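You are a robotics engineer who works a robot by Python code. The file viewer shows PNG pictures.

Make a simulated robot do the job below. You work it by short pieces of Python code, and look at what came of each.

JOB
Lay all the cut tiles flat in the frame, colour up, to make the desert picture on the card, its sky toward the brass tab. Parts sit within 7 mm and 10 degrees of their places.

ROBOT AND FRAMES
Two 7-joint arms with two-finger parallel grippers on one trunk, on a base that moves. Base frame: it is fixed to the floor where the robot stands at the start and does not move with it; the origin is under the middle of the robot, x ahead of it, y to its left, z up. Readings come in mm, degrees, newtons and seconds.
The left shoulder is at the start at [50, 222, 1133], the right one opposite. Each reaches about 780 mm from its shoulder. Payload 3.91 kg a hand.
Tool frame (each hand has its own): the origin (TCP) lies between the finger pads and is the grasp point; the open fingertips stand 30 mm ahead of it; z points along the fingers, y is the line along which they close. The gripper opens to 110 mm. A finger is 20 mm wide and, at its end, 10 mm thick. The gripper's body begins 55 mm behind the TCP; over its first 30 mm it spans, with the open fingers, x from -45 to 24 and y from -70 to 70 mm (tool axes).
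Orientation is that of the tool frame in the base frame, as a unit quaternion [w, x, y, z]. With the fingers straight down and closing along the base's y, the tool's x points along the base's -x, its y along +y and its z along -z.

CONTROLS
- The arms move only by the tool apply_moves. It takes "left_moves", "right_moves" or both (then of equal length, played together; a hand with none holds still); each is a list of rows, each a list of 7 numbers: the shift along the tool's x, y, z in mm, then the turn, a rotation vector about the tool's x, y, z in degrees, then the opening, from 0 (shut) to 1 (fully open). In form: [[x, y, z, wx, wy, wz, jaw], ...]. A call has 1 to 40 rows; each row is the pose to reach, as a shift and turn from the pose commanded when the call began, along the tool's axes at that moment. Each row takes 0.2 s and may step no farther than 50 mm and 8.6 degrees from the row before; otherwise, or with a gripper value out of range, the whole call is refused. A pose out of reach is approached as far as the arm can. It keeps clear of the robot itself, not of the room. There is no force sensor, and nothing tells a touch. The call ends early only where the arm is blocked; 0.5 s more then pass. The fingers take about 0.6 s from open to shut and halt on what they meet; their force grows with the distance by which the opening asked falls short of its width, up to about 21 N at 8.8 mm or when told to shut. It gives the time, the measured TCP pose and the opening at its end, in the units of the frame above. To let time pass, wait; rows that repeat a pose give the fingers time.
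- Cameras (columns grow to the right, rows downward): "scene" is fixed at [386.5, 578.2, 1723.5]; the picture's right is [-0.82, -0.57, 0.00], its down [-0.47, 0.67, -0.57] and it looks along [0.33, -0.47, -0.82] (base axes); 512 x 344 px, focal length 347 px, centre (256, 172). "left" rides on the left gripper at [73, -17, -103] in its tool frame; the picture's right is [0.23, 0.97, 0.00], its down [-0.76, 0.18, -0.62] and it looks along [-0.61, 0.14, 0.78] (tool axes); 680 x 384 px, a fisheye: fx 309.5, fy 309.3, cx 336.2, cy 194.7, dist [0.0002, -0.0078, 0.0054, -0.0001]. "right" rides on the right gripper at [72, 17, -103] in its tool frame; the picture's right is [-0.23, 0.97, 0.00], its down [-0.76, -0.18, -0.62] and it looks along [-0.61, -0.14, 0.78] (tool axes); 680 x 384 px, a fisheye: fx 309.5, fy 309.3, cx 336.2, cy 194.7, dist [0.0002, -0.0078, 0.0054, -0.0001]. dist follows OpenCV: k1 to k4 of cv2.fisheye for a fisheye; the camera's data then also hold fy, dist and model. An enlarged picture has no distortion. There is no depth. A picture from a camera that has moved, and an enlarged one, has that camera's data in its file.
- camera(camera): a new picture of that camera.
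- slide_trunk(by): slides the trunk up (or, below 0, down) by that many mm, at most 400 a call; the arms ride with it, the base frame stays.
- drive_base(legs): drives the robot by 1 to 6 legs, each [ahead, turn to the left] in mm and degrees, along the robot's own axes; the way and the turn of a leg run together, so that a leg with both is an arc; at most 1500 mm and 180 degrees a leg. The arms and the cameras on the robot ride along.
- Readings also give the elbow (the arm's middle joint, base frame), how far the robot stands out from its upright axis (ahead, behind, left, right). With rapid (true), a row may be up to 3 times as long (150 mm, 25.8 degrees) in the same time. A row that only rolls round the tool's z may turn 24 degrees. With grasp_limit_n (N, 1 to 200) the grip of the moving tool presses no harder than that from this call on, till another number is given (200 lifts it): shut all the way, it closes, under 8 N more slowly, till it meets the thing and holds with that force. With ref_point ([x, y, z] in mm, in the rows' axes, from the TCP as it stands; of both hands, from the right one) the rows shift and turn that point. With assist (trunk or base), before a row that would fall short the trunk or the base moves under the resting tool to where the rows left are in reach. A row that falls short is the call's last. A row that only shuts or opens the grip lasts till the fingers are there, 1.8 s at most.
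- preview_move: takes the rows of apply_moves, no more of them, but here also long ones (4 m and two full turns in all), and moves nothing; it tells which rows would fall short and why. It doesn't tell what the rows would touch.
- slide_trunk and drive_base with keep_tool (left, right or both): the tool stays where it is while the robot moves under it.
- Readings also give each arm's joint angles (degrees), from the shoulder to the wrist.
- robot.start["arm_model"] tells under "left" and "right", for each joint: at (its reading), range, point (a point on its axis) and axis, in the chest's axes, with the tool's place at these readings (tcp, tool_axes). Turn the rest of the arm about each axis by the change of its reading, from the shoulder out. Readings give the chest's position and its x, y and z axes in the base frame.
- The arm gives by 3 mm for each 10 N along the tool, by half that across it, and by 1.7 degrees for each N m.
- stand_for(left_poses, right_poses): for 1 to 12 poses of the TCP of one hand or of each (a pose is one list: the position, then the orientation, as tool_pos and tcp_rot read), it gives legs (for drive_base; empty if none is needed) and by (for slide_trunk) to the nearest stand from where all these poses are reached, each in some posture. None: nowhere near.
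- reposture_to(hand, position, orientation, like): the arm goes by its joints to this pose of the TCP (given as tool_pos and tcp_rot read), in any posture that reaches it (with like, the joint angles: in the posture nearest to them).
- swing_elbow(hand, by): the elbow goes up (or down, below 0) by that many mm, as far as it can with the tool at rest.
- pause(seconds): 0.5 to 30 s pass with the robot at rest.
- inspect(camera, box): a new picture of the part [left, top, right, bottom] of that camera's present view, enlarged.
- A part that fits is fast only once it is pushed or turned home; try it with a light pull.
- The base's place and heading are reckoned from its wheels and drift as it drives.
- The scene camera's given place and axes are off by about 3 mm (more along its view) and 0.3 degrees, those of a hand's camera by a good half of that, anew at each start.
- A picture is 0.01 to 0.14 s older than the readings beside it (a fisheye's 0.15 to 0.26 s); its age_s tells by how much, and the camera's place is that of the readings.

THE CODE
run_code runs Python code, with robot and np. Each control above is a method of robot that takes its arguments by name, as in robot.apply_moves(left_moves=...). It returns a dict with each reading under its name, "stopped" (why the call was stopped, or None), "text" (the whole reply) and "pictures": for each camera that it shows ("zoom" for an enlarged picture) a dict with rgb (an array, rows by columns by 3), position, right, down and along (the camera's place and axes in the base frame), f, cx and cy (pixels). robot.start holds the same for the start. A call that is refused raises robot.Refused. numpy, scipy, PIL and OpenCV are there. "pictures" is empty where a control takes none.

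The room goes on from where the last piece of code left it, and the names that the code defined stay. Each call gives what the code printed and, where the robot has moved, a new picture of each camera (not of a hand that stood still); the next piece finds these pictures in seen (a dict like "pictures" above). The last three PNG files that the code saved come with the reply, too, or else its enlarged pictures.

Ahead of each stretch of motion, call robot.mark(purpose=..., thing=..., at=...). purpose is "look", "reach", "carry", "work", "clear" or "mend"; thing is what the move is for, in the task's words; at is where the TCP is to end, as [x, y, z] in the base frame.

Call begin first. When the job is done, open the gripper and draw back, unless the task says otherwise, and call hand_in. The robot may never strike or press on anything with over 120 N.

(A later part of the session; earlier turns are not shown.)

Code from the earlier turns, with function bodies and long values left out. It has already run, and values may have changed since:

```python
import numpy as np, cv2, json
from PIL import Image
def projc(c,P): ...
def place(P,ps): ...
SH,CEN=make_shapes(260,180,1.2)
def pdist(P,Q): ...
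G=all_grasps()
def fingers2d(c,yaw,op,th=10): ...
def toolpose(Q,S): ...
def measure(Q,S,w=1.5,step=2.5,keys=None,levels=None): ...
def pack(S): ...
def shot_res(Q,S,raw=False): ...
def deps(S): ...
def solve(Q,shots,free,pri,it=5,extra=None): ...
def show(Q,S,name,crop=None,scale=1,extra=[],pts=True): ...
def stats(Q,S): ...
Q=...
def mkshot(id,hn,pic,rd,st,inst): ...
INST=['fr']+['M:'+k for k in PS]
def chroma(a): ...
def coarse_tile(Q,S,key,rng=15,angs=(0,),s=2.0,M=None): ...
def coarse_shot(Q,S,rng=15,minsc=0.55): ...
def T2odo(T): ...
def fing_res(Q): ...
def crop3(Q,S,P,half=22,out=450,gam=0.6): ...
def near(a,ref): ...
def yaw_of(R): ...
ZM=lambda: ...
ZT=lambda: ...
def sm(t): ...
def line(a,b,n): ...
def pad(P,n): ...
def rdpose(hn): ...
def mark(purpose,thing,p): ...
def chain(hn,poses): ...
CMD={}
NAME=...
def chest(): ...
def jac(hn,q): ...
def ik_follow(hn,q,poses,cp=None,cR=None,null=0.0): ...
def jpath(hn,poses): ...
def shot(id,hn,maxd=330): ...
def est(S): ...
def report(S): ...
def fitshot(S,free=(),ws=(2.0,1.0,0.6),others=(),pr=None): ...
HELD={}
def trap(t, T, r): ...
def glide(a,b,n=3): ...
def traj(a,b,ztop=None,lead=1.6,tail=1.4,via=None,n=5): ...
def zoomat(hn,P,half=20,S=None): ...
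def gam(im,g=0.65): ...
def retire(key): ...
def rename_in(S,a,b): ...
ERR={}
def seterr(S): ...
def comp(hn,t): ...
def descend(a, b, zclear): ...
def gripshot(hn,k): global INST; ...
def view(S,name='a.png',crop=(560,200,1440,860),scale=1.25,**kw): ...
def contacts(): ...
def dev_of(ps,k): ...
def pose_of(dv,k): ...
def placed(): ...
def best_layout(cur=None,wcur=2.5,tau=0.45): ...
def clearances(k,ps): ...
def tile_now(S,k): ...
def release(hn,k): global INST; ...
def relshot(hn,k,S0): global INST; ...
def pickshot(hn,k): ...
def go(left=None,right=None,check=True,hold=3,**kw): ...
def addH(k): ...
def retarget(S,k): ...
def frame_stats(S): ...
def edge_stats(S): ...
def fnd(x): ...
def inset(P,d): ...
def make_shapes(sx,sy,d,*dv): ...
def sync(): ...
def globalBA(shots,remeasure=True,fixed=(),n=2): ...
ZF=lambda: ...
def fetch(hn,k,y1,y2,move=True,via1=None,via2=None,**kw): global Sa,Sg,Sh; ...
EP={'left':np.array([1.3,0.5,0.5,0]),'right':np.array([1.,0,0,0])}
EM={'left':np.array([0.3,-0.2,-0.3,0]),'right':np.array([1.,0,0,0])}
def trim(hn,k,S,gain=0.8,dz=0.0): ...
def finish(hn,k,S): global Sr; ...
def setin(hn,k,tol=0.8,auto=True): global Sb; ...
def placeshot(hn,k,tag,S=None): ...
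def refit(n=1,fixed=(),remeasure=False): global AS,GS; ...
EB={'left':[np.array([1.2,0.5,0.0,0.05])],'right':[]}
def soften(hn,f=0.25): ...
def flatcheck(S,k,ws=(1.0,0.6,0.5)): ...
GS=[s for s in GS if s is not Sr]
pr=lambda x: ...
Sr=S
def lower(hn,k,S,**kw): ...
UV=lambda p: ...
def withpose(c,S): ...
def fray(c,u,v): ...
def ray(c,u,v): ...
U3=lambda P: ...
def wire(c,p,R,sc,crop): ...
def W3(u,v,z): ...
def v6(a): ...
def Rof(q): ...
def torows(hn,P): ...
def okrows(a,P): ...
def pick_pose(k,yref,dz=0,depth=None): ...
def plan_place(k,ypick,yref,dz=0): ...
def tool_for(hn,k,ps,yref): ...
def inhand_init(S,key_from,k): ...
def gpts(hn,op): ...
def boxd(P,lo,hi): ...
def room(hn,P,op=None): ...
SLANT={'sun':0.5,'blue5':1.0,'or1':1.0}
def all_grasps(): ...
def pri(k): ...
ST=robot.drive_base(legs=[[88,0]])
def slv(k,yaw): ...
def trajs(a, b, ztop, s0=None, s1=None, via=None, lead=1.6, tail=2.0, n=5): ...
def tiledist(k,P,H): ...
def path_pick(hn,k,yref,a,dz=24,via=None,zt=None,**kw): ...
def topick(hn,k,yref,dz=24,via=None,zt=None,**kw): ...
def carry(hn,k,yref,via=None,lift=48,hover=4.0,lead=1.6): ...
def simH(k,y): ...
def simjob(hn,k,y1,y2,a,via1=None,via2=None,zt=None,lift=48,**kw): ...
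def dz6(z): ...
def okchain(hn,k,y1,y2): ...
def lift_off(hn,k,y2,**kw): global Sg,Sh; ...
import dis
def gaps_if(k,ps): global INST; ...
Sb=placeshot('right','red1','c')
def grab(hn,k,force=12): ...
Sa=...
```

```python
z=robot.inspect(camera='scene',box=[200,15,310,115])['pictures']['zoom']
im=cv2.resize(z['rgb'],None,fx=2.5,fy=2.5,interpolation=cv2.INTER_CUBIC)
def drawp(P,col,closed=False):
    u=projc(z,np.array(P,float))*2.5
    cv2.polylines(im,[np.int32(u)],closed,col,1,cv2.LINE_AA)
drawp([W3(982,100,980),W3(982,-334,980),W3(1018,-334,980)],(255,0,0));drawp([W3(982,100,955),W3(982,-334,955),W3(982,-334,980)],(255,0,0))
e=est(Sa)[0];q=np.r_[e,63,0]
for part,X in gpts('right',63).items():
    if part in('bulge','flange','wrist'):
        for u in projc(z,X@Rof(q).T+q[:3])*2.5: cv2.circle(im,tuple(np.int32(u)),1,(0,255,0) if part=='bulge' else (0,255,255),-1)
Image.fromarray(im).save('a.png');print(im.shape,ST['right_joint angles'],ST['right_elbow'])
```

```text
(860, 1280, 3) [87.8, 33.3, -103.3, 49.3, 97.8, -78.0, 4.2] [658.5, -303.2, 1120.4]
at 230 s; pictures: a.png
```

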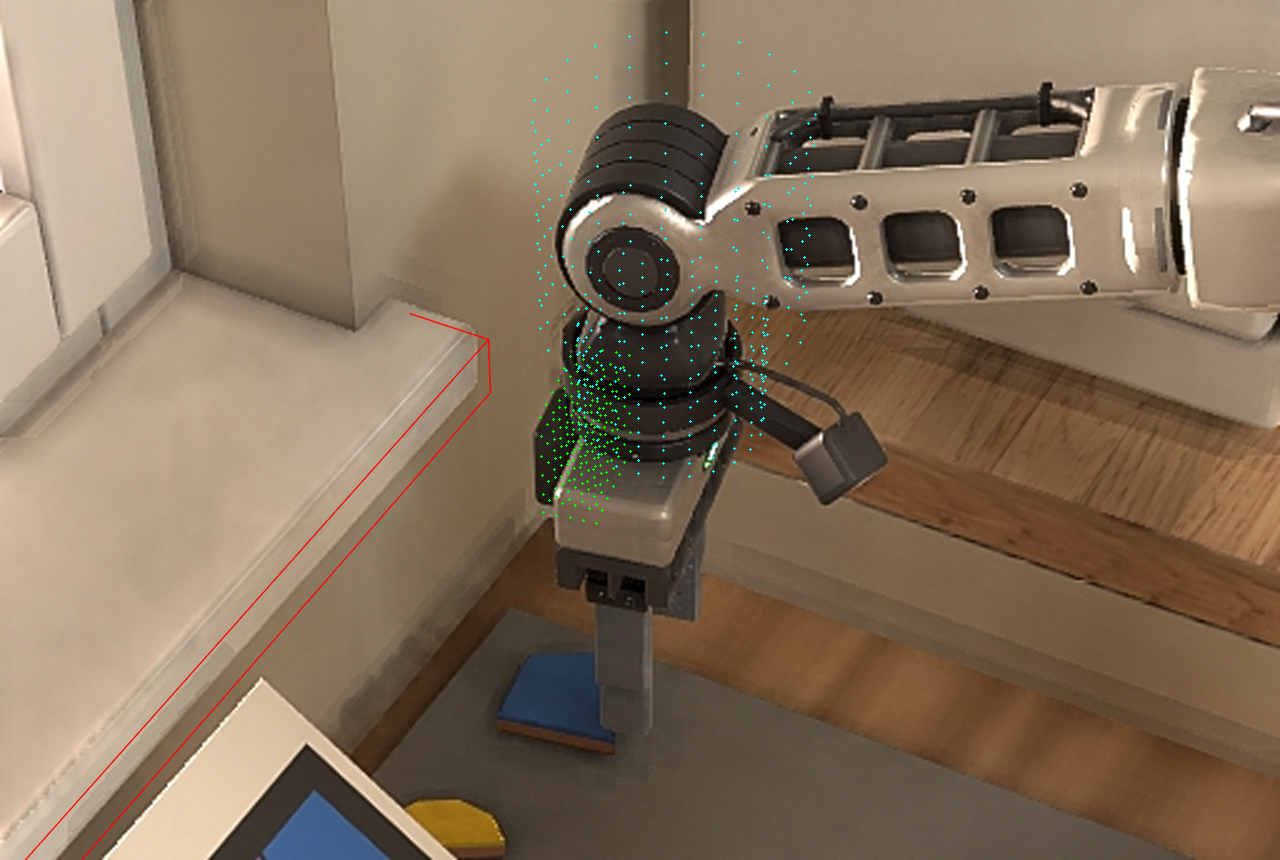

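```python
lift_off('right','blue5',79)
```

```text
blue5 opening 51.0 width 51.7 t 232.6
blue5g band n37 0.05/0.07 bot n32 -0.02/0.03 top n43 0.03/0.05
  actual-cmd [ 1.42  0.6  -0.59 -0.06] tilt [-0.44 -0.  ] vis-read [ 1.1   0.48  0.39  0.01 -0.   -0.06] op 51.0 tips over mat 5.11
  shift on closing [ 0.17 -0.2  -0.01]
  in hand [ -11.49    4.1    26.35 -161.72    0.      0.  ]
blue5 dev [ 0.13 -0.26  0.07] layout min gap 0.97 fingers over ['pink2', 'or5']
room {'sill': (20.7, 'bulge', 0), 'wall': (55.1, 'wrist', 0), 'card': (56.7, 'fing', 8), 'counter': (73.9, 'body', 0)} tile-card 45.6 15
blue5h band n103 -0.04/0.11 bot n69 -0.00/0.10 top n157 -0.02/0.08
  actual-cmd [ 1.4   0.04 -0.73  0.31] tilt [-0.21 -0.14] vis-read [ 0.48 -0.18  0.24 -0.06  0.05 -0.04] op 51.0 tips over mat 27.84
  slip [ 0.01 -0.04 -0.03 -0.12  0.08 -0.15] moved {'or5': [0.04, -0.15, -0.24]}
  off target [ 0.14 -0.66  0.09] bottom over floor 13.71 tips over floor 18.78 
  clear now {'purple': 2.16, 'or4': 2.06, 'pink2': 1.81, 'or5': 2.18, 'rim': 0.81} at target {'purple': 1.58, 'or4': 1.39, 'pink2': 1.5, 'or5': 2.09, 'rim': 1.52} worst [('or1', 'sand1', np.float64(0.97)), ('blue2', 'blue3', np.float64(0.99)), ('armL', 'or1', np.float64(1.04))]
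at 236 s; pictures: scene, right, b.png
```

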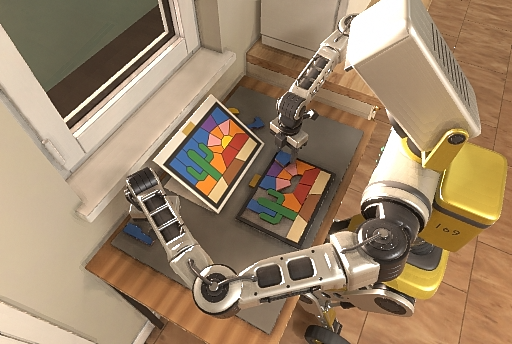

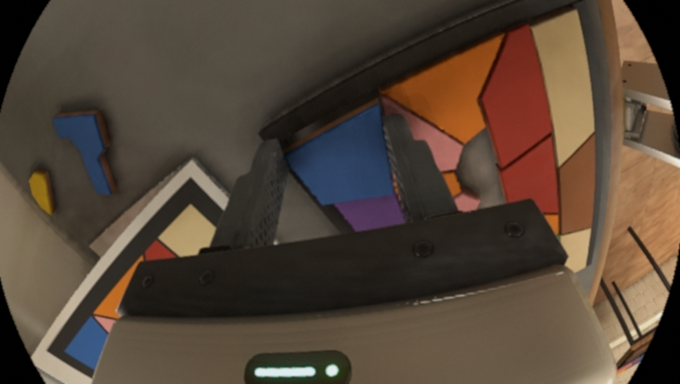

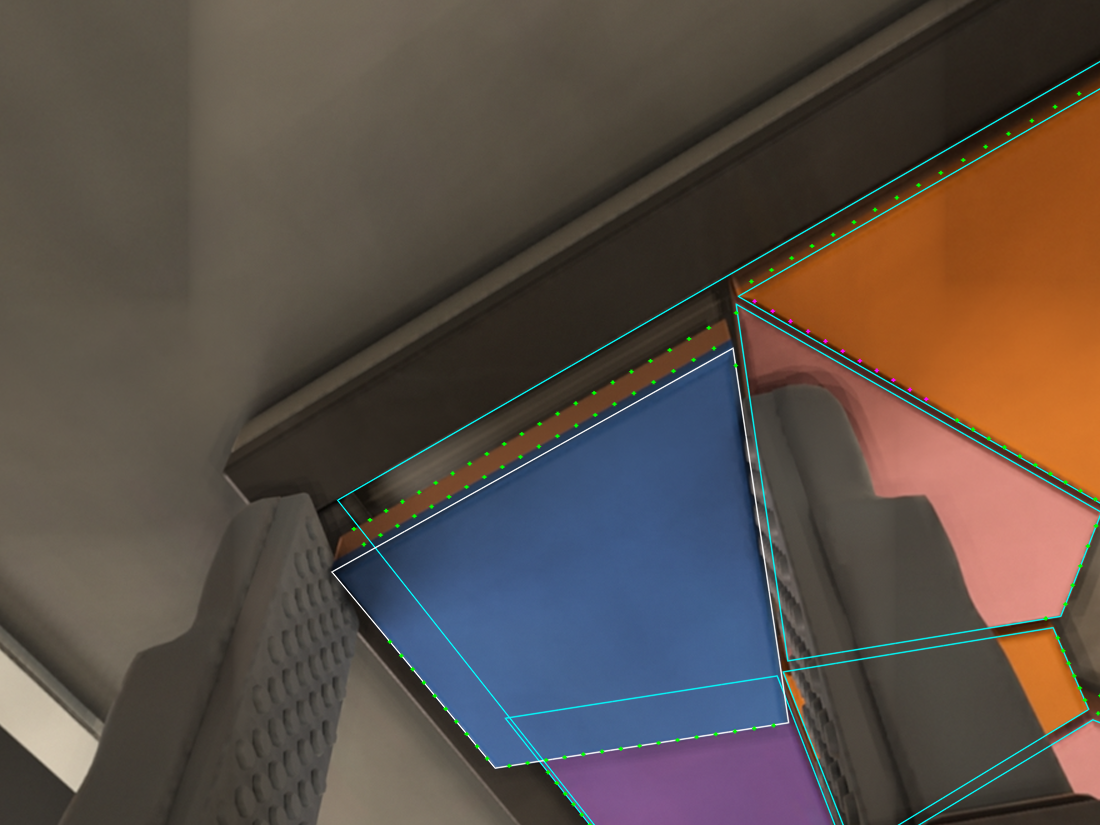

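```python
setin('right','blue5',tol=0.9);print(HELD)
```

```text
blue5b band n81 0.01/0.07 bot n54 -0.02/0.05 top n144 -0.01/0.07
  actual-cmd [ 0.85  0.32 -1.25  0.33] tilt [-0.26 -0.08] vis-read [ 0.17  0.73 -0.19 -0.07  0.09 -0.02] op 51.0 tips over mat 19.28
  slip [ 0.01 -0.02 -0.   -0.01  0.06 -0.03] moved {}
  off target [-0.52  0.08  0.13] bottom over floor 5.14 tips over floor 10.22 
  clear now {'purple': 1.59, 'or4': 1.22, 'pink2': 1.05, 'or5': 1.76, 'rim': 1.61} at target {'purple': 1.59, 'or4': 1.39, 'pink2': 1.52, 'or5': 2.18, 'rim': 1.54} worst [('or1', 'sand1', np.float64(0.97)), ('blue2', 'blue3', np.float64(0.99)), ('armL', 'or1', np.float64(1.04))]
  z off -0.43
blue5r band n88 -0.08/0.13 bot n33 0.01/0.10 ib n1 0.15/0.22 top n167 -0.02/0.10
  actual-cmd [ 0.83  0.32 -0.99  0.33] tilt [-0.22 -0.11] vis-read [ 0.1   0.73 -0.03 -0.03  0.06 -0.02] op 55.5 tips over mat 19.54
  moved {} 
  dev [-0.05 -0.59  0.37] clear {'purple': 1.44, 'or4': 1.22, 'pink2': 1.22, 'or5': 1.97, 'rim': 1.57} layout [('or1', 'sand1', np.float64(0.97)), ('blue2', 'blue3', np.float64(0.99)), ('armL', 'or1', np.float64(1.04))]
{}
at 239 s; pictures: scene, right, b.png, c.png
```

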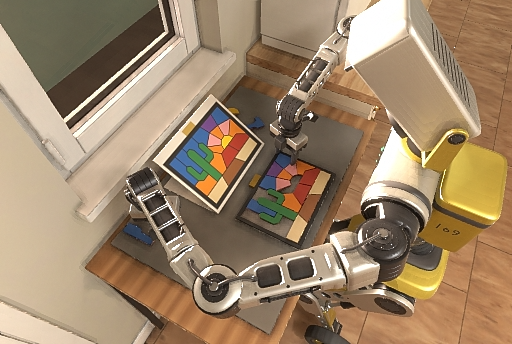

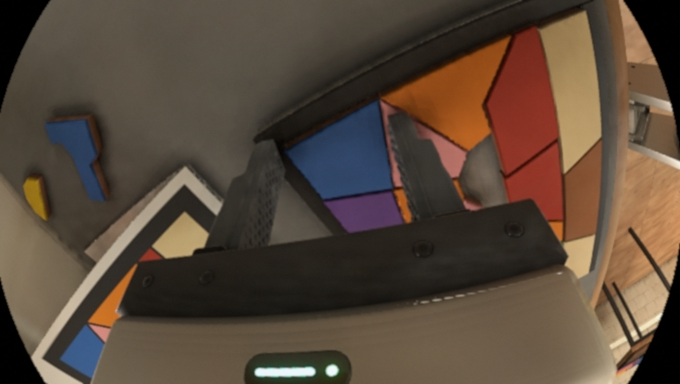

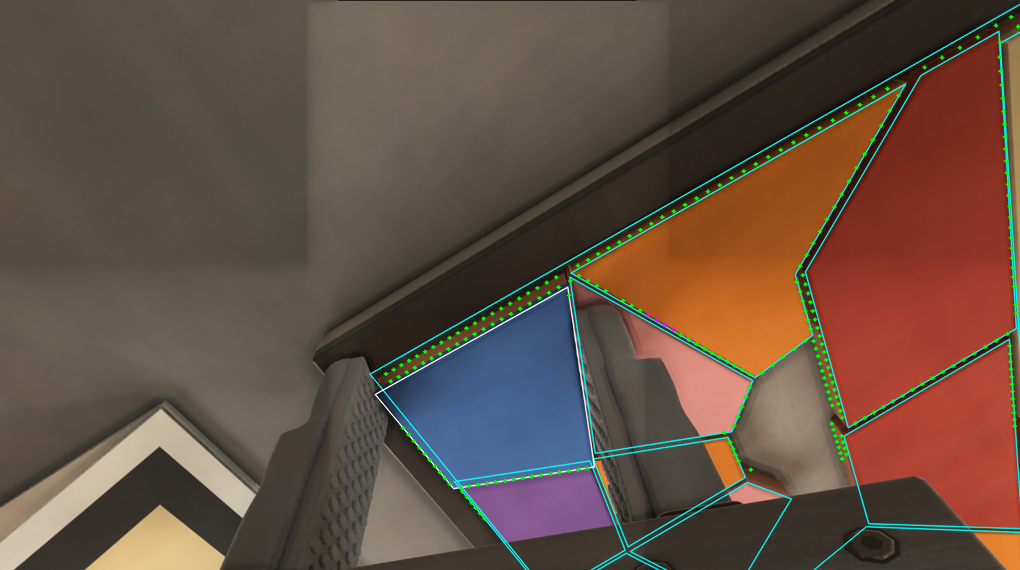

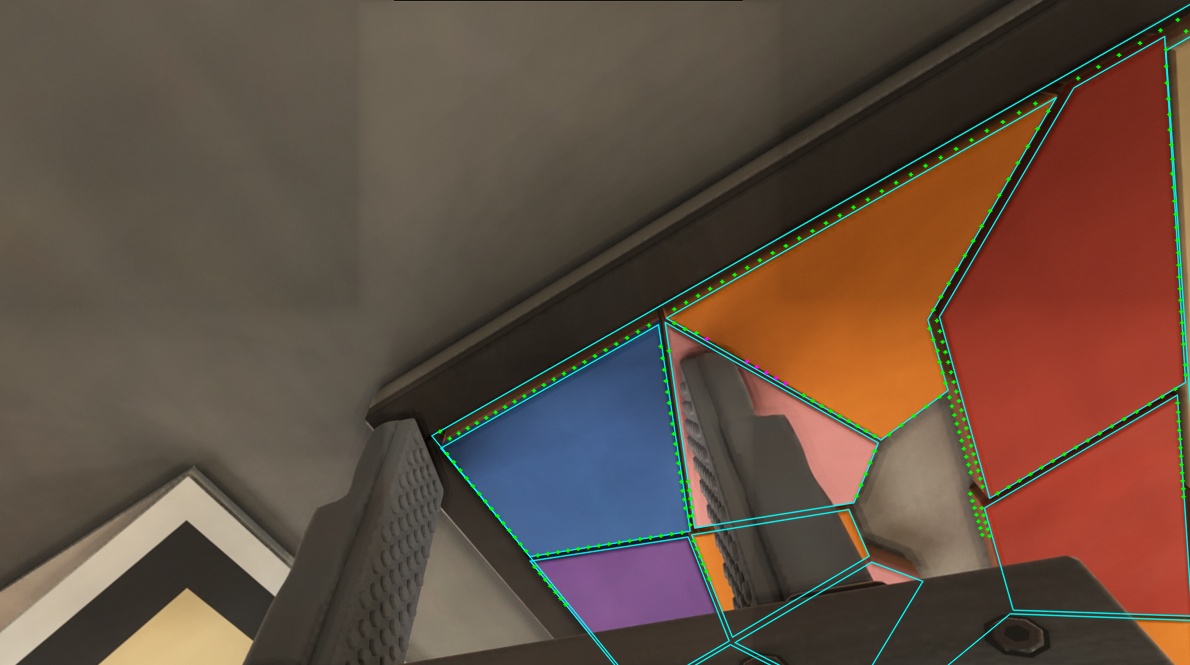

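```python
VV=np.array([-np.sin(np.radians(7.18)),np.cos(np.radians(7.18))])
def viaoff(a,b,dv,du=0): return (np.array(a[:2])+np.array(b[:2]))/2+dv*VV+du*np.array([VV[1],-VV[0]])
g=pick_pose('sun',39);pl=plan_place('sun',g[3],97,14)
for dv in(-20,-35,-50):
    print(dv);simjob('right','sun',39,97,CMD['right'],via1=viaoff(CMD['right'],pick_pose('sun',39,50),dv),via2=viaoff(pick_pose('sun',39,48),pl,dv))
print(okchain('right','sun',39,97))
print(simH('sun',39), pri('H:sun') if 'H:sun' in Q else None)
dis.dis(pri)
```

```text
-20
sun pick [ 956.1 -108.2  848.6   38.8   37.    10. ] [ 935. -227.] place [616.6  19.  870.7  97.2  25.   10. ] [614. -58.]
  in  14 {'sill': (18.5, 'bulge', 13), 'wall': (52.2, 'bulge', 13), 'card': (35.9, 'fing', 7), 'counter': (159.1, 'body', 11)}
  down {'sill': (11.4, 'bulge', 3), 'wall': (41.1, 'bulge', 3), 'card': (25.4, 'body', 3), 'counter': (160.4, 'body', 0)}
  out 16 {'sill': (13.7, 'bulge', 0), 'wall': (44.9, 'bulge', 0), 'card': (27.9, 'body', 0), 'counter': (159.5, 'body', 1)} tile-card 18.1
-35
sun pick [ 956.1 -108.2  848.6   38.8   37.    10. ] [ 935. -227.] place [616.6  19.  870.7  97.2  25.   10. ] [614. -58.]
  in  14 {'sill': (18.5, 'bulge', 13), 'wall': (52.2, 'bulge', 13), 'card': (37.2, 'body', 13), 'counter': (158.9, 'body', 10)}
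  down {'sill': (11.4, 'bulge', 3), 'wall': (41.1, 'bulge', 3), 'card': (25.4, 'body', 3), 'counter': (160.4, 'body', 0)}
  out 16 {'sill': (13.7, 'bulge', 0), 'wall': (44.9, 'bulge', 0), 'card': (27.9, 'body', 0), 'counter': (159.5, 'body', 1)} tile-card 26.8
-50
sun pick [ 956.1 -108.2  848.6   38.8   37.    10. ] [ 935. -227.] place [616.6  19.  870.7  97.2  25.   10. ] [614. -58.]
  in  15 {'sill': (18.5, 'bulge', 14), 'wall': (52.2, 'bulge', 14), 'card': (37.2, 'body', 14), 'counter': (149.8, 'cam', 8)}
  down {'sill': (11.4, 'bulge', 3), 'wall': (41.1, 'bulge', 3), 'card': (25.4, 'body', 3), 'counter': (160.4, 'body', 0)}
  out 17 {'sill': (13.7, 'bulge', 0), 'wall': (44.9, 'bulge', 0), 'card': (27.9, 'body', 0), 'counter': (153.1, 'cam', 5)} tile-card 37.4
every row is in reach
True
[-3.41693834e+00  1.85252650e+00  2.78978911e+01 -1.80000000e+02
 -4.25141432e-16  1.00000000e+01] None
 62           RESUME                   0
              LOAD_FAST                0 (k)
              LOAD_GLOBAL              0 (_H)
              CONTAINS_OP              0
              POP_JUMP_IF_FALSE       43 (to L1)
              LOAD_GLOBAL              2 (LEAN)
              LOAD_ATTR                5 (get + NULL|self)
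              LOAD_FAST                0 (k)
              LOAD_CONST               1 (2)
              LOAD_CONST               0 (None)
              BINARY_SLICE
              LOAD_CONST               2 (0)
              CALL                     2
              TO_BOOL
              POP_JUMP_IF_FALSE       13 (to L1)
              LOAD_GLOBAL              0 (_H)
              LOAD_FAST                0 (k)
              BINARY_SUBSCR
              BUILD_LIST               0
              LOAD_CONST               3 ((1, 1, 0.15, 1.5, 0.35, 0.35))
              LIST_EXTEND              1
              BUILD_TUPLE              2
              RETURN_VALUE
      L1:     LOAD_GLOBAL              7 (_pri6 + NULL)
              LOAD_FAST                0 (k)
              CALL                     1
              RETURN_VALUE
at 239 s; pictures: scene
```

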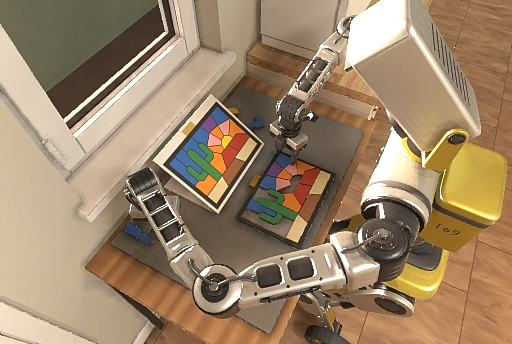

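```python
EM['right']=np.array([0.8,0.4,-0.5,0.1])
topick('right','sun',39,via=viaoff(CMD['right'],pick_pose('sun',39,50),-20));Sa=pickshot('right','sun');view(Sa,'a.png');print(Sa['ok'],ST['right_joint angles'])
def scenechk(hn,S,box,name='b.png',sc=2.5,vs=(100,-334)):
    z=robot.inspect(camera='scene',box=box)['pictures']['zoom']
    im=cv2.resize(z['rgb'],None,fx=sc,fy=sc,interpolation=cv2.INTER_CUBIC)
    for P in([W3(982,vs[0],980),W3(982,vs[1],980),W3(1018,vs[1],980)],[W3(982,vs[0],955),W3(982,vs[1],955),W3(982,vs[1],980)]):
        cv2.polylines(im,[np.int32(projc(z,np.array(P,float))*sc)],False,(255,0,0),1,cv2.LINE_AA)
    p,R=toolpose(Q,S)
    for part,X in gpts(hn,S['op']).items():
        if part in('bulge','body'):
            for u in projc(z,X@R.T+p)*sc: cv2.circle(im,tuple(np.int32(u)),1,(0,255,0) if part=='bulge' else (0,255,255),-1)
    Image.fromarray(im).save(name)
scenechk('right',Sa,[185,25,295,125])
```

```text
room {'sill': (18.5, 'bulge', 13), 'wall': (52.1, 'bulge', 13), 'card': (36.0, 'fing', 7), 'counter': (158.9, 'body', 11)} 14
suna band n45 0.02/0.07 bot n23 -0.02/0.05 top n31 0.02/0.03
  actual-cmd [ 1.75  0.77 -0.46  0.42] tilt [ 6.   -7.77] vis-read [ 0.36  1.12  0.08  0.04  0.06 -0.07] op 36.9 tips over mat 29.62
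  tile refit [ 0.21  0.1  -0.08] {'M:blue3': (39, 1.0), 'M:sun': (60, 1.0)}
  colour check 0.84 [-0.7  0.1]
  finger room [(5.9, 'M:sun'), (56.8, 'M:blue3'), (410.1, 'M:or1')]
True [88.0, 27.1, -102.4, 53.1, 97.6, -68.4, -6.8]
at 243 s; pictures: scene, right, a.png, b.png
```

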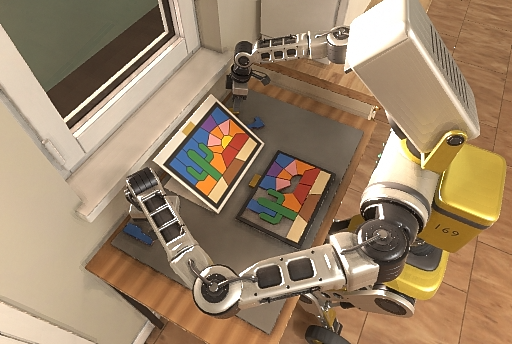

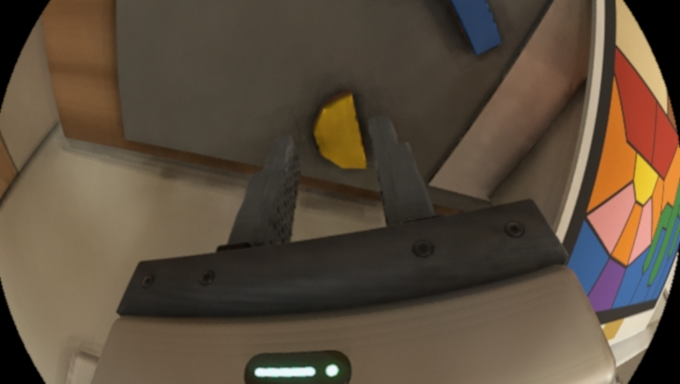

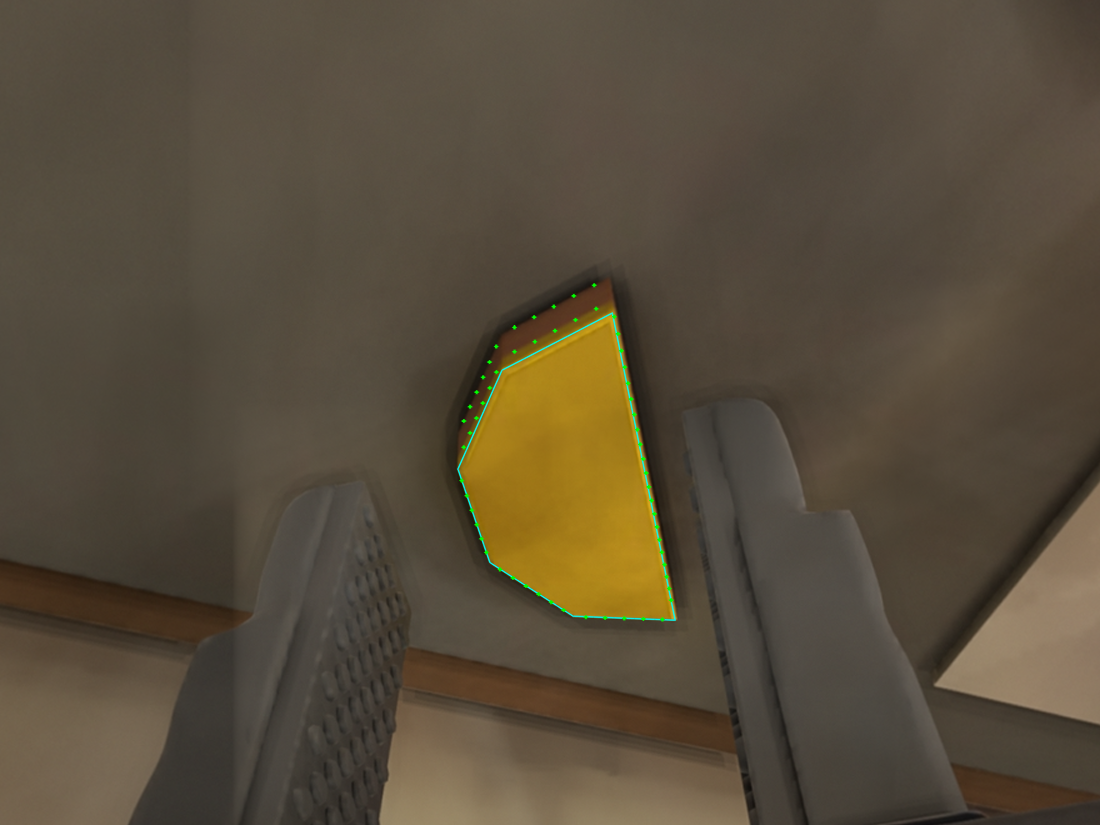

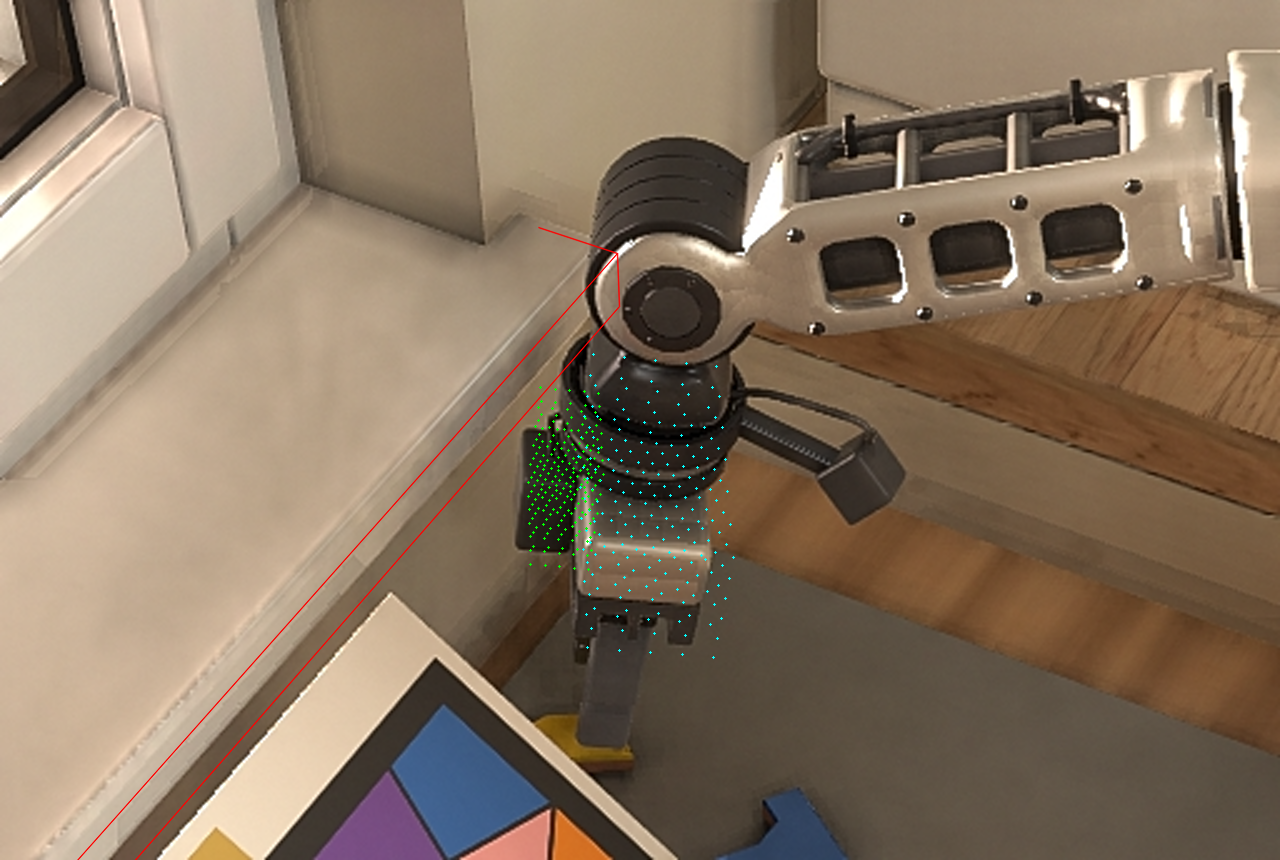

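```python
grab('right','sun');Sg=gripshot('right','sun');addH('sun');view(Sg,'a.png')
lay,gm,worst=best_layout('sun');print(tool_for('right','sun',pose_of(lay['sun'],'sun'),97),ZF())
```

```text
sun opening 24.7 width 25.0 t 245.3
sung band n23 -0.01/0.05 bot n20 -0.06/0.09 top n20 -0.02/0.05
  actual-cmd [ 1.6   0.61 -0.55  0.25] tilt [ 5.94 -7.8 ] vis-read [ 1.05  0.75  0.52  0.03  0.04 -0.05] op 24.7 tips over mat 5.39
  shift on closing [-0.17 -0.31 -0.38]
  in hand [ -3.43   1.88  27.67 179.83   0.22   9.8 ]
(array([616.46833351,  19.30585233, 864.03571273,  96.42866695,
         0.        ,   9.80314525]), np.float64(857.5005854513511), ['or4', 'pink2', 'red2', 'red1']) 822.1194171839385
at 245 s; pictures: scene, right, a.png
```

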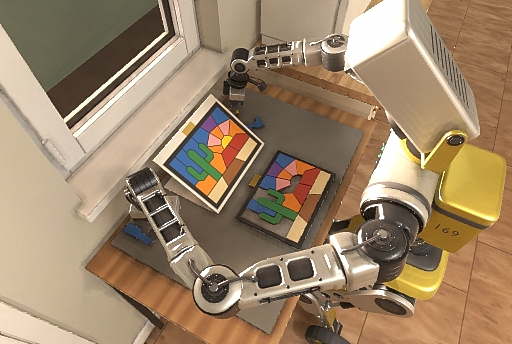

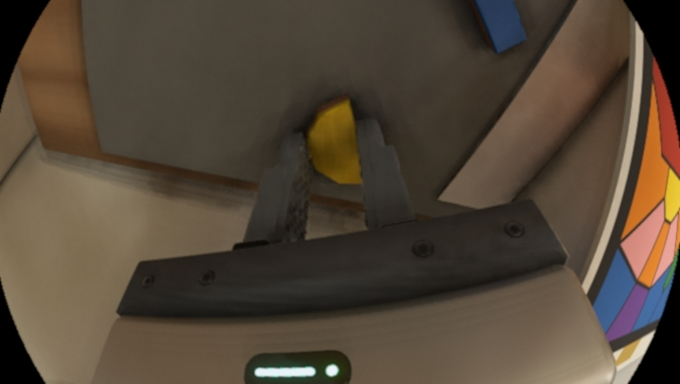

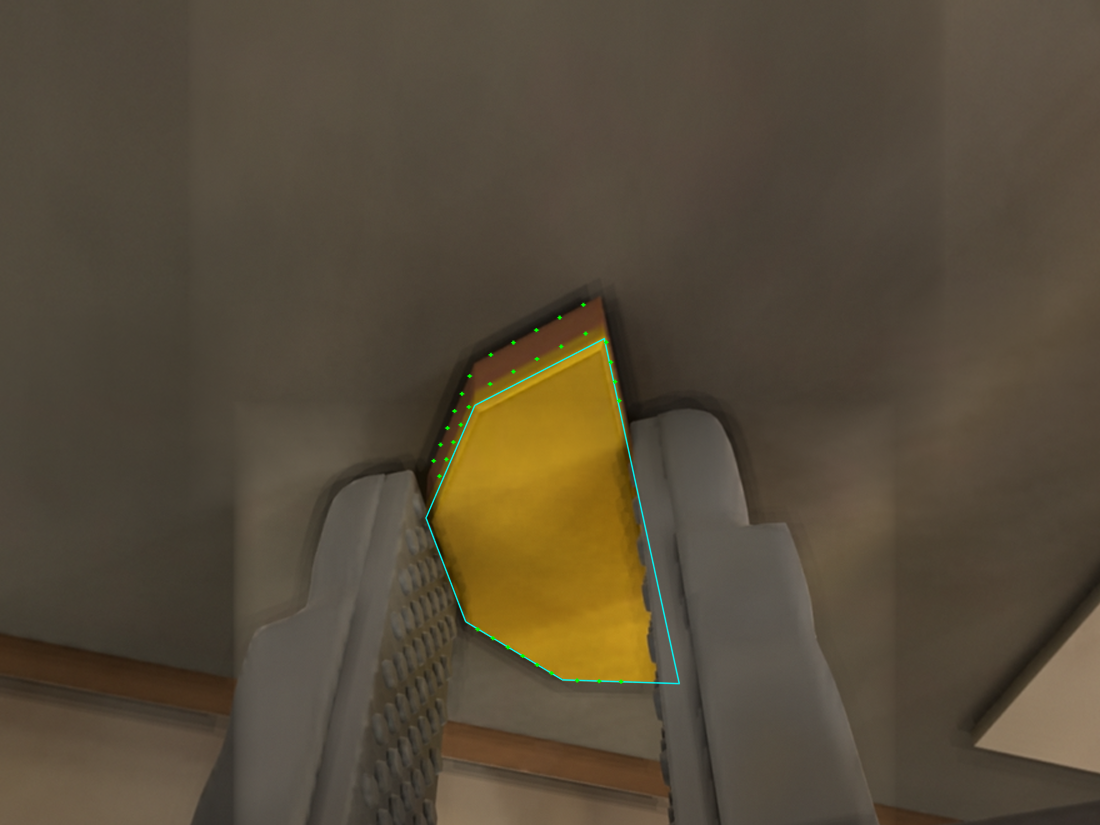

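```python
EP['right']=np.array([1.1,0.4,-1.1,0.25])
carry('right','sun',97,via=viaoff(pick_pose('sun',39,48),pl,-35));Sh=placeshot('right','sun','h');GS.extend([Sa,Sg,Sh]);view(Sh,'b.png');print(Q['H:sun'])
```

```text
sun dev [-0.23 -0.04 -0.92] layout min gap 0.97 fingers over ['or4', 'pink2', 'red2', 'red1']
room {'sill': (15.1, 'bulge', 0), 'wall': (46.6, 'bulge', 0), 'card': (28.2, 'body', 0), 'counter': (159.2, 'body', 1)} tile-card 27.1 16
sunh band n87 0.03/0.07 bot n43 0.07/0.12 top n336 -0.00/0.07
  actual-cmd [ 1.71  0.26 -0.42  0.22] tilt [9.71 1.15] vis-read [-0.03  0.94 -0.53 -0.01 -0.03 -0.05] op 24.7 tips over mat 28.67
  slip [ 0.03  0.03  0.    0.03 -0.06 -0.11] moved {'sand2': [0.08, 0.16, -0.35]}
  off target [ 0.44 -0.21  0.03] bottom over floor 14.23 tips over floor 19.62 
  clear now {'pink1': 1.14, 'or4': 0.95, 'pink2': 0.76, 'red2': 2.58, 'or5': 1.82, 'red1': 1.5} at target {'pink1': 1.32, 'or4': 1.37, 'pink2': 1.25, 'red2': 2.16, 'or5': 2.19, 'red1': 1.08} worst [('or1', 'sand1', np.float64(0.97)), ('blue2', 'blue3', np.float64(0.98)), ('armL', 'or1', np.float64(1.04))]
[-3.40235390e+00  1.91014678e+00  2.76719184e+01  1.79861632e+02
  1.63524524e-01  9.69436210e+00]
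at 249 s; pictures: scene, right, b.png
```

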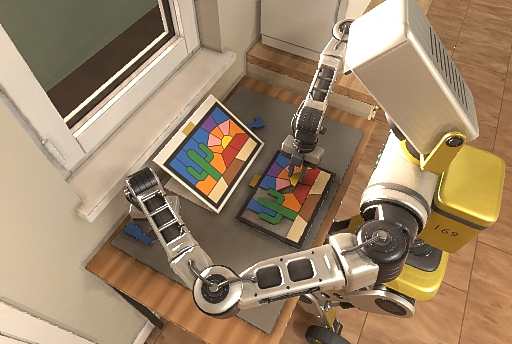

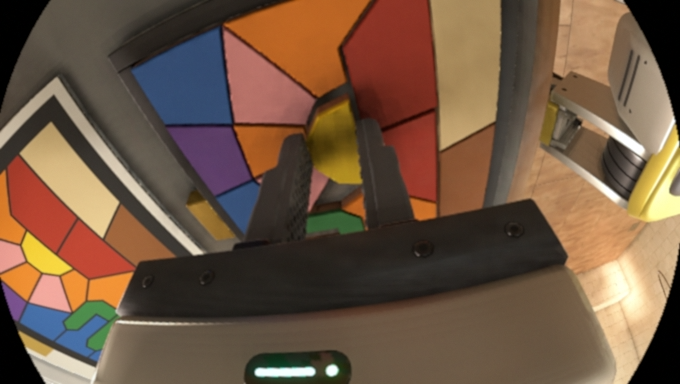

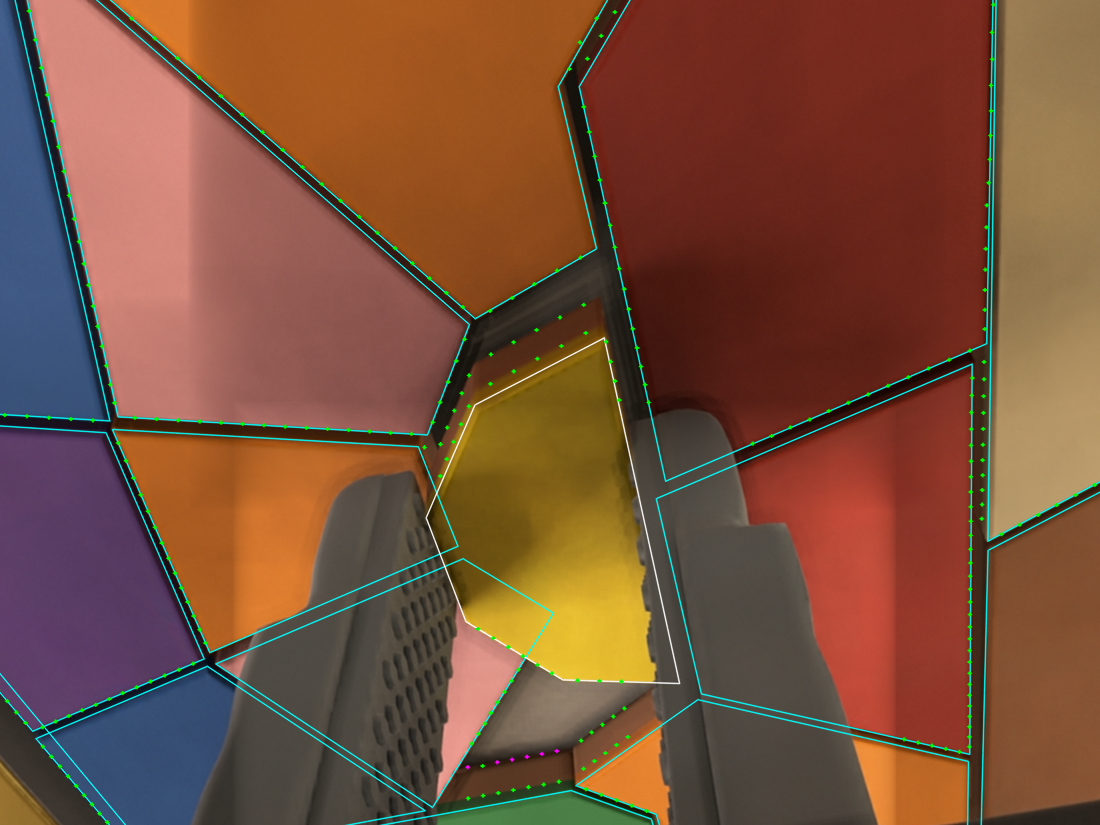

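```python
EB['right']=[np.array([1.38,0.16,-1.19,0.12]),np.array([0.85,0.32,-1.25,0.33]),np.array([1.4,0.4,-1.0,0.2])]
setin('right','sun',tol=0.7);print(HELD)
```

```text
sunb band n89 0.03/0.07 bot n44 0.08/0.14 top n314 -0.00/0.04
  actual-cmd [ 0.9   0.   -0.96  0.28] tilt [9.74 1.14] vis-read [-0.35 -0.1   0.36 -0.07 -0.03  0.  ] op 24.7 tips over mat 20.57
  slip [-0.02 -0.01  0.02  0.09 -0.04 -0.01] moved {}
  off target [-0.62 -0.03  0.22] bottom over floor 6.11 tips over floor 11.51 
  clear now {'pink1': 1.91, 'or4': 1.96, 'pink2': 1.85, 'red2': 1.63, 'or5': 2.25, 'red1': 0.47} at target {'pink1': 1.38, 'or4': 1.31, 'pink2': 1.32, 'red2': 2.15, 'or5': 2.04, 'red1': 1.12} worst [('or1', 'sand1', np.float64(0.97)), ('blue2', 'blue3', np.float64(0.97)), ('armL', 'or1', np.float64(1.04))]
  z off -0.39
NOT RELEASED, off 0.72
{'right': 'H:sun'}
at 251 s; pictures: scene, right, b.png
```

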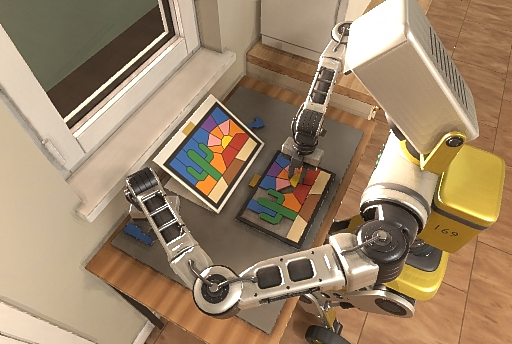

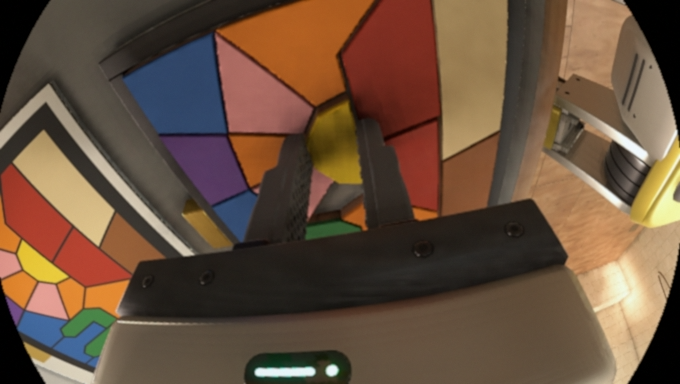

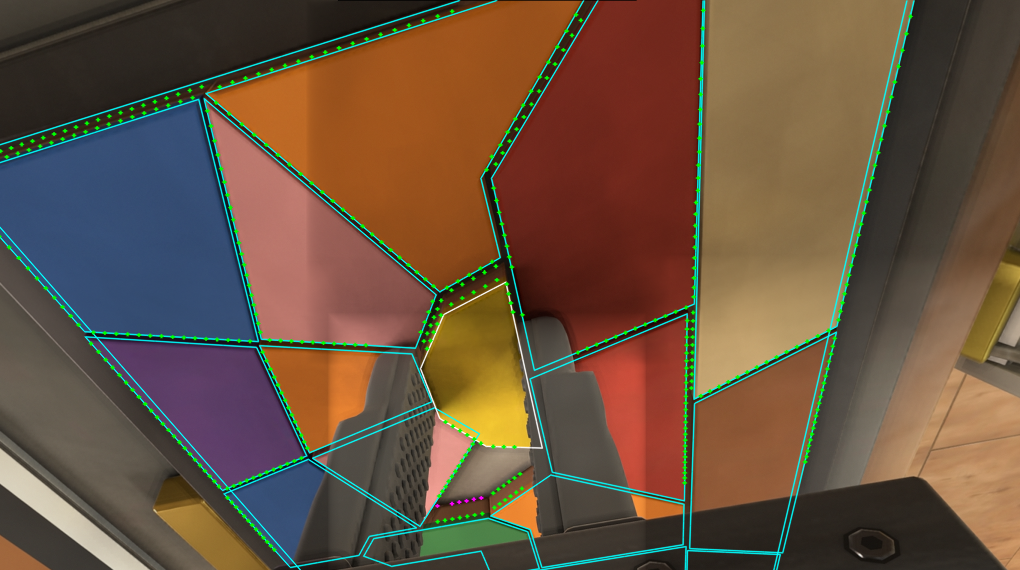

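```python
EB['right'].append(ERR['right'].copy())
g_=gaps_if('sun',tile_now(Sb,'sun')[0]);print(g_,gaps_if('sun',Sb['tgt']))
if g_['or3'][0]>1.0: finish('right','sun',Sb);flatcheck(Sr,'sun',ws=(0.6,0.5))
```

```text
{'blue1': (1.28, None), 'blue3': (0.98, None), 'or1': (0.97, None), 'or3': (1.26, 1.49)} {'blue1': (1.28, None), 'blue3': (0.98, None), 'or1': (0.97, None), 'or3': (1.23, 1.39)}
sunr band n95 0.01/0.06 bot n36 0.09/0.14 top n323 -0.00/0.04
  actual-cmd [ 0.76  0.04 -1.    0.29] tilt [9.28 0.87] vis-read [-0.37 -0.75  0.41 -0.06  0.05  0.06] op 28.6 tips over mat 20.53
  moved {'sun': [0.04, 0.21, -0.33]} 
  dev [-0.31 -0.44 -1.09] clear {'pink1': 1.66, 'or4': 1.85, 'pink2': 1.82, 'red2': 1.54, 'or5': 2.37, 'red1': 0.52} layout [('or1', 'sand1', np.float64(0.97)), ('blue2', 'blue3', np.float64(0.98)), ('armL', 'or1', np.float64(1.04))]
sun corner heights [-0.8 -0.5 -0.5 -0.9 -1.6 -2.2] sd [0.41 0.19 0.92 0.4  0.8  0.55] rms 0.08
at 252 s; pictures: scene, right, c.png
```

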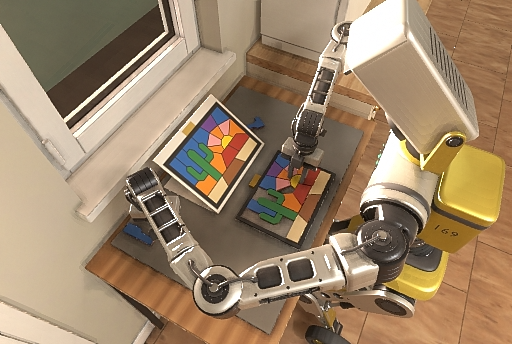

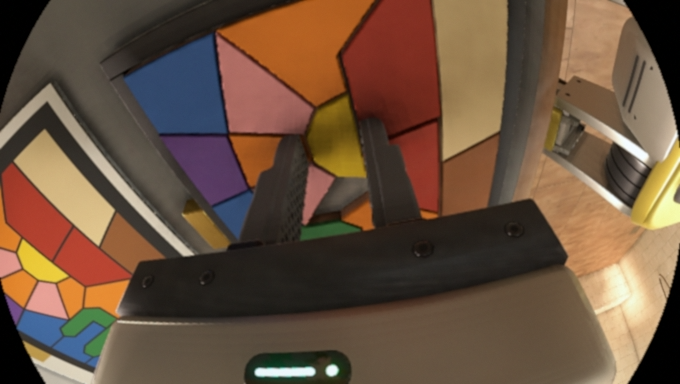

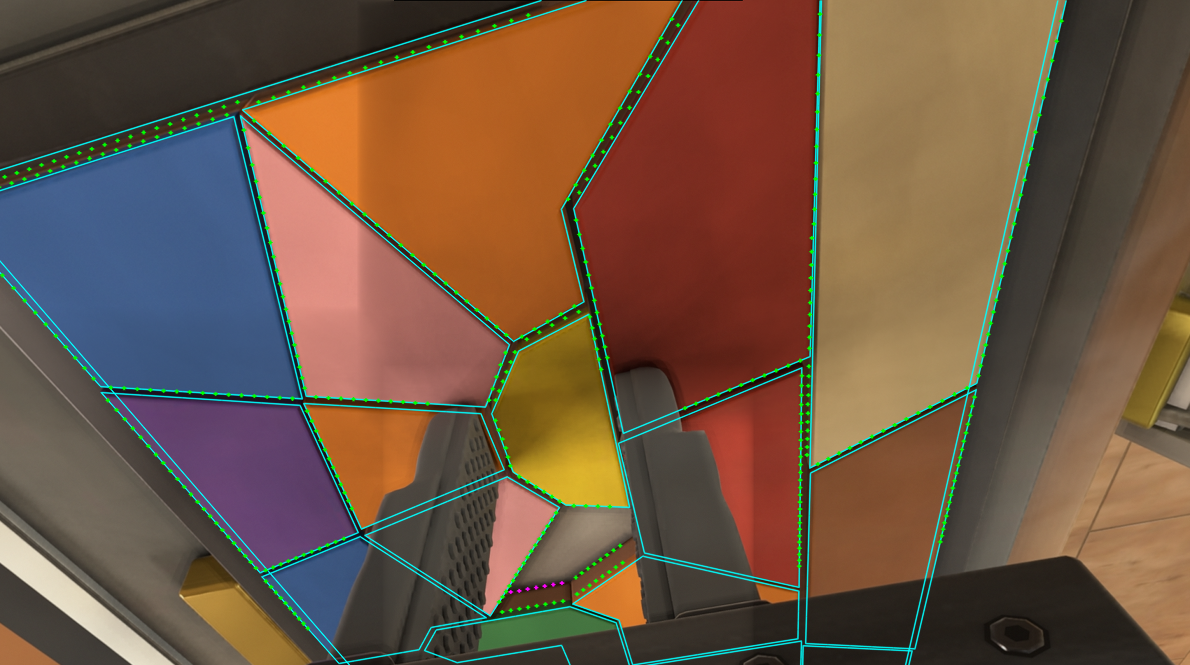

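```python
refit();seterr(Sr)
g=pick_pose('blue3',61);pl=plan_place('blue3',g[3],187,14)
for dv,du in((-30,0),(-50,-10),(-60,-30),(-75,-40)):
    print(dv,du);simjob('right','blue3',61,187,CMD['right'],via1=viaoff(CMD['right'],g,dv,du),via2=viaoff(g,pl,dv,du))
print(okchain('right','blue3',61,187),ST['right_joint angles'],ST['right joints allow a turn about the tool\'s z of'] if 0 else '')
print(UV(place(SH['blue3'],Q['M:blue3']).mean(0)),[np.round(UV(p)) for p in place(SH['blue3'],Q['M:blue3'])])
```

```text
{'shape': [260.08, 179.92, 0.69, 0.57, -0.35, 0.09], 'thk': [8.71, 2.51], 'zm': [813.03], 'frd': [261.52, 181.53, 12.0, 7.99, 13.32], 'fr': [607.35, 82.4, -82.84], 'mt:left': [-1.28, 0.11, -0.37, -0.07, -0.12, 0.17], 'mt:right': [0.9, 1.55, -1.72, 0.04, 0.01, -0.09], 'fing': [0.62, -0.03]}
zi [1.] {'sand2': [-1.13, -0.01, 0.26], 'or2': [-0.12, 0.47, -0.12], 'blue2': [0.26, -0.7, 0.09], 'armL': [-0.13, -0.49, -0.42], 'blue4': [-0.27, 0.48, 0.16], 'trunk': [-0.29, -0.62, -0.15], 'pink1': [-0.27, 0.45, 0.45], 'purple': [-0.06, 0.1, -0.03], 'or4': [0.69, 0.31, 0.34], 'sand1': [-1.1, -0.04, 0.22], 'brown': [-1.57, -0.45, 0.01], 'armR': [-0.53, 0.1, -0.08], 'pink2': [0.72, -0.71, 0.26], 'red2': [0.91, -1.11, 0.05], 'or5': [0.57, -0.26, 0.34], 'red1': [-0.15, 0.33, 0.16], 'blue5': [-0.2, -0.64, 0.38], 'sun': [-0.36, -0.43, -1.01]} 20s
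[('blue2g', 0.85), ('pink2g', 0.9), ('blue5r', 0.92)]
-30 0
blue3 pick [864.2 -78.1 848.5  61.4  28.6   0. ] [ 848. -185.] place [643.1 122.2 871.  187.2  16.6   0. ] [653.  41.]
  in  14 {'sill': (77.2, 'body', 11), 'wall': (112.2, 'body', 11), 'card': (12.9, 'fing', 11), 'counter': (195.9, 'cam', 13)}
  down {'sill': (76.4, 'body', 3), 'wall': (111.4, 'body', 3), 'card': (13.0, 'fing', 1), 'counter': (188.6, 'cam', 3)}
  out 23 {'sill': (76.4, 'body', 0), 'wall': (111.4, 'body', 0), 'card': (10.1, 'fing', 5), 'counter': (190.7, 'cam', 0)} tile-card 6.3
-50 -10
blue3 pick [864.2 -78.1 848.5  61.4  28.6   0. ] [ 848. -185.] place [643.1 122.2 871.  187.2  16.6   0. ] [653.  41.]
  in  14 {'sill': (77.2, 'body', 11), 'wall': (112.2, 'body', 11), 'card': (12.9, 'fing', 11), 'counter': (186.1, 'cam', 7)}
  down {'sill': (76.4, 'body', 3), 'wall': (111.4, 'body', 3), 'card': (13.0, 'fing', 1), 'counter': (188.6, 'cam', 3)}
  out 23 {'sill': (76.4, 'body', 0), 'wall': (111.4, 'body', 0), 'card': (16.5, 'fing', 1), 'counter': (190.7, 'cam', 0)} tile-card 14.0
-60 -30
blue3 pick [864.2 -78.1 848.5  61.4  28.6   0. ] [ 848. -185.] place [643.1 122.2 871.  187.2  16.6   0. ] [653.  41.]
  in  14 {'sill': (77.2, 'body', 11), 'wall': (112.2, 'body', 11), 'card': (12.9, 'fing', 11), 'counter': (177.9, 'cam', 7)}
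  down {'sill': (76.4, 'body', 3), 'wall': (111.4, 'body', 3), 'card': (13.0, 'fing', 1), 'counter': (188.6, 'cam', 3)}
  out 23 {'sill': (76.4, 'body', 0), 'wall': (111.4, 'body', 0), 'card': (16.6, 'fing', 0), 'counter': (190.7, 'cam', 0)} tile-card 16.4
-75 -40
blue3 pick [864.2 -78.1 848.5  61.4  28.6   0. ] [ 848. -185.] place [643.1 122.2 871.  187.2  16.6   0. ] [653.  41.]
  in  14 {'sill': (77.2, 'body', 11), 'wall': (112.2, 'body', 11), 'card': (12.9, 'fing', 11), 'counter': (165.7, 'cam', 7)}
  down {'sill': (76.4, 'body', 3), 'wall': (111.4, 'body', 3), 'card': (13.0, 'fing', 1), 'counter': (188.6, 'cam', 3)}
  out 23 {'sill': (76.4, 'body', 0), 'wall': (111.4, 'body', 0), 'card': (16.6, 'fing', 0), 'counter': (187.0, 'cam', 5)} tile-card 16.6
every row is in reach
True [90.7, 30.1, -107.4, 126.2, 78.6, -66.7, 8.4] 
[ 839.48226524 -203.85652912] [array([ 843., -242.]), array([ 804., -214.]), array([ 820., -192.]), array([ 833., -192.]), array([ 852., -164.]), array([ 866., -174.]), array([ 843., -206.]), array([ 841., -221.]), array([ 853., -229.])]
at 252 s; pictures: scene
```

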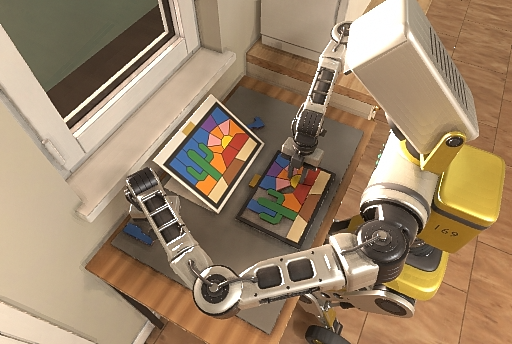

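```python
SLANT['blue3']=0.5
g48=pick_pose('blue3',61,48);V1=viaoff(CMD['right'],g48,-30,-10);V2=viaoff(g48,pl,-45,-15)
simjob('right','blue3',61,187,CMD['right'],via1=V1,via2=V2)
k='blue3';o=[]
for dz in(0,2,4,6,8):
    t=pick_pose(k,61,dz);F=fingers2d(t[:2],t[3],t[4]);o.append(round(float(min(pdist(f,place(SH[k],Q['M:'+k])) for f in F)),1))
print(o)
assert min(o)>3
EM['right']=np.array([1.2,0.6,-0.5,0.2])
topick('right','blue3',61,via=V1);Sa=pickshot('right','blue3');view(Sa,'a.png',crop=(400,0,1600,900),scale=1);print(Sa['ok'],ST['right_joint angles'])
```

```text
blue3 pick [864.2 -78.1 848.5  61.4  28.6   0. ] [ 848. -185.] place [643.1 122.2 871.  187.2  16.6   0. ] [653.  41.]
  in  14 {'sill': (84.2, 'body', 13), 'wall': (119.2, 'body', 13), 'card': (22.7, 'fing', 13), 'counter': (185.6, 'cam', 9)}
  down {'sill': (76.4, 'body', 3), 'wall': (111.4, 'body', 3), 'card': (13.1, 'fing', 3), 'counter': (186.8, 'cam', 0)}
  out 23 {'sill': (79.1, 'body', 0), 'wall': (114.1, 'body', 0), 'card': (20.4, 'fing', 0), 'counter': (184.8, 'cam', 3)} tile-card 20.2
[6.0, 6.0, 5.3, 4.5, 3.7]
room {'sill': (84.7, 'body', 13), 'wall': (119.7, 'body', 13), 'card': (23.2, 'fing', 13), 'counter': (185.0, 'cam', 9)} 14
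blue3a band n30 -0.03/0.04 bot n18 -0.02/0.03 top n50 0.04/0.09
  actual-cmd [ 0.85  0.51 -0.22  0.13] tilt [-0.01  0.13] vis-read [ 0.33  0.01  0.21  0.03 -0.01  0.01] op 28.6 tips over mat 29.79
  tile refit [-0.26 -0.01 -0.1 ] {'M:blue3': (98, 1.0)}
  colour check 0.97 [-0.2 -0.4]
  finger room [(6.0, 'M:blue3'), (382.0, 'M:or1'), (390.9, 'M:or3')]
True [91.9, 31.4, -106.1, 76.0, 95.4, -75.9, -10.6]
at 255 s; pictures: scene, right, a.png
```

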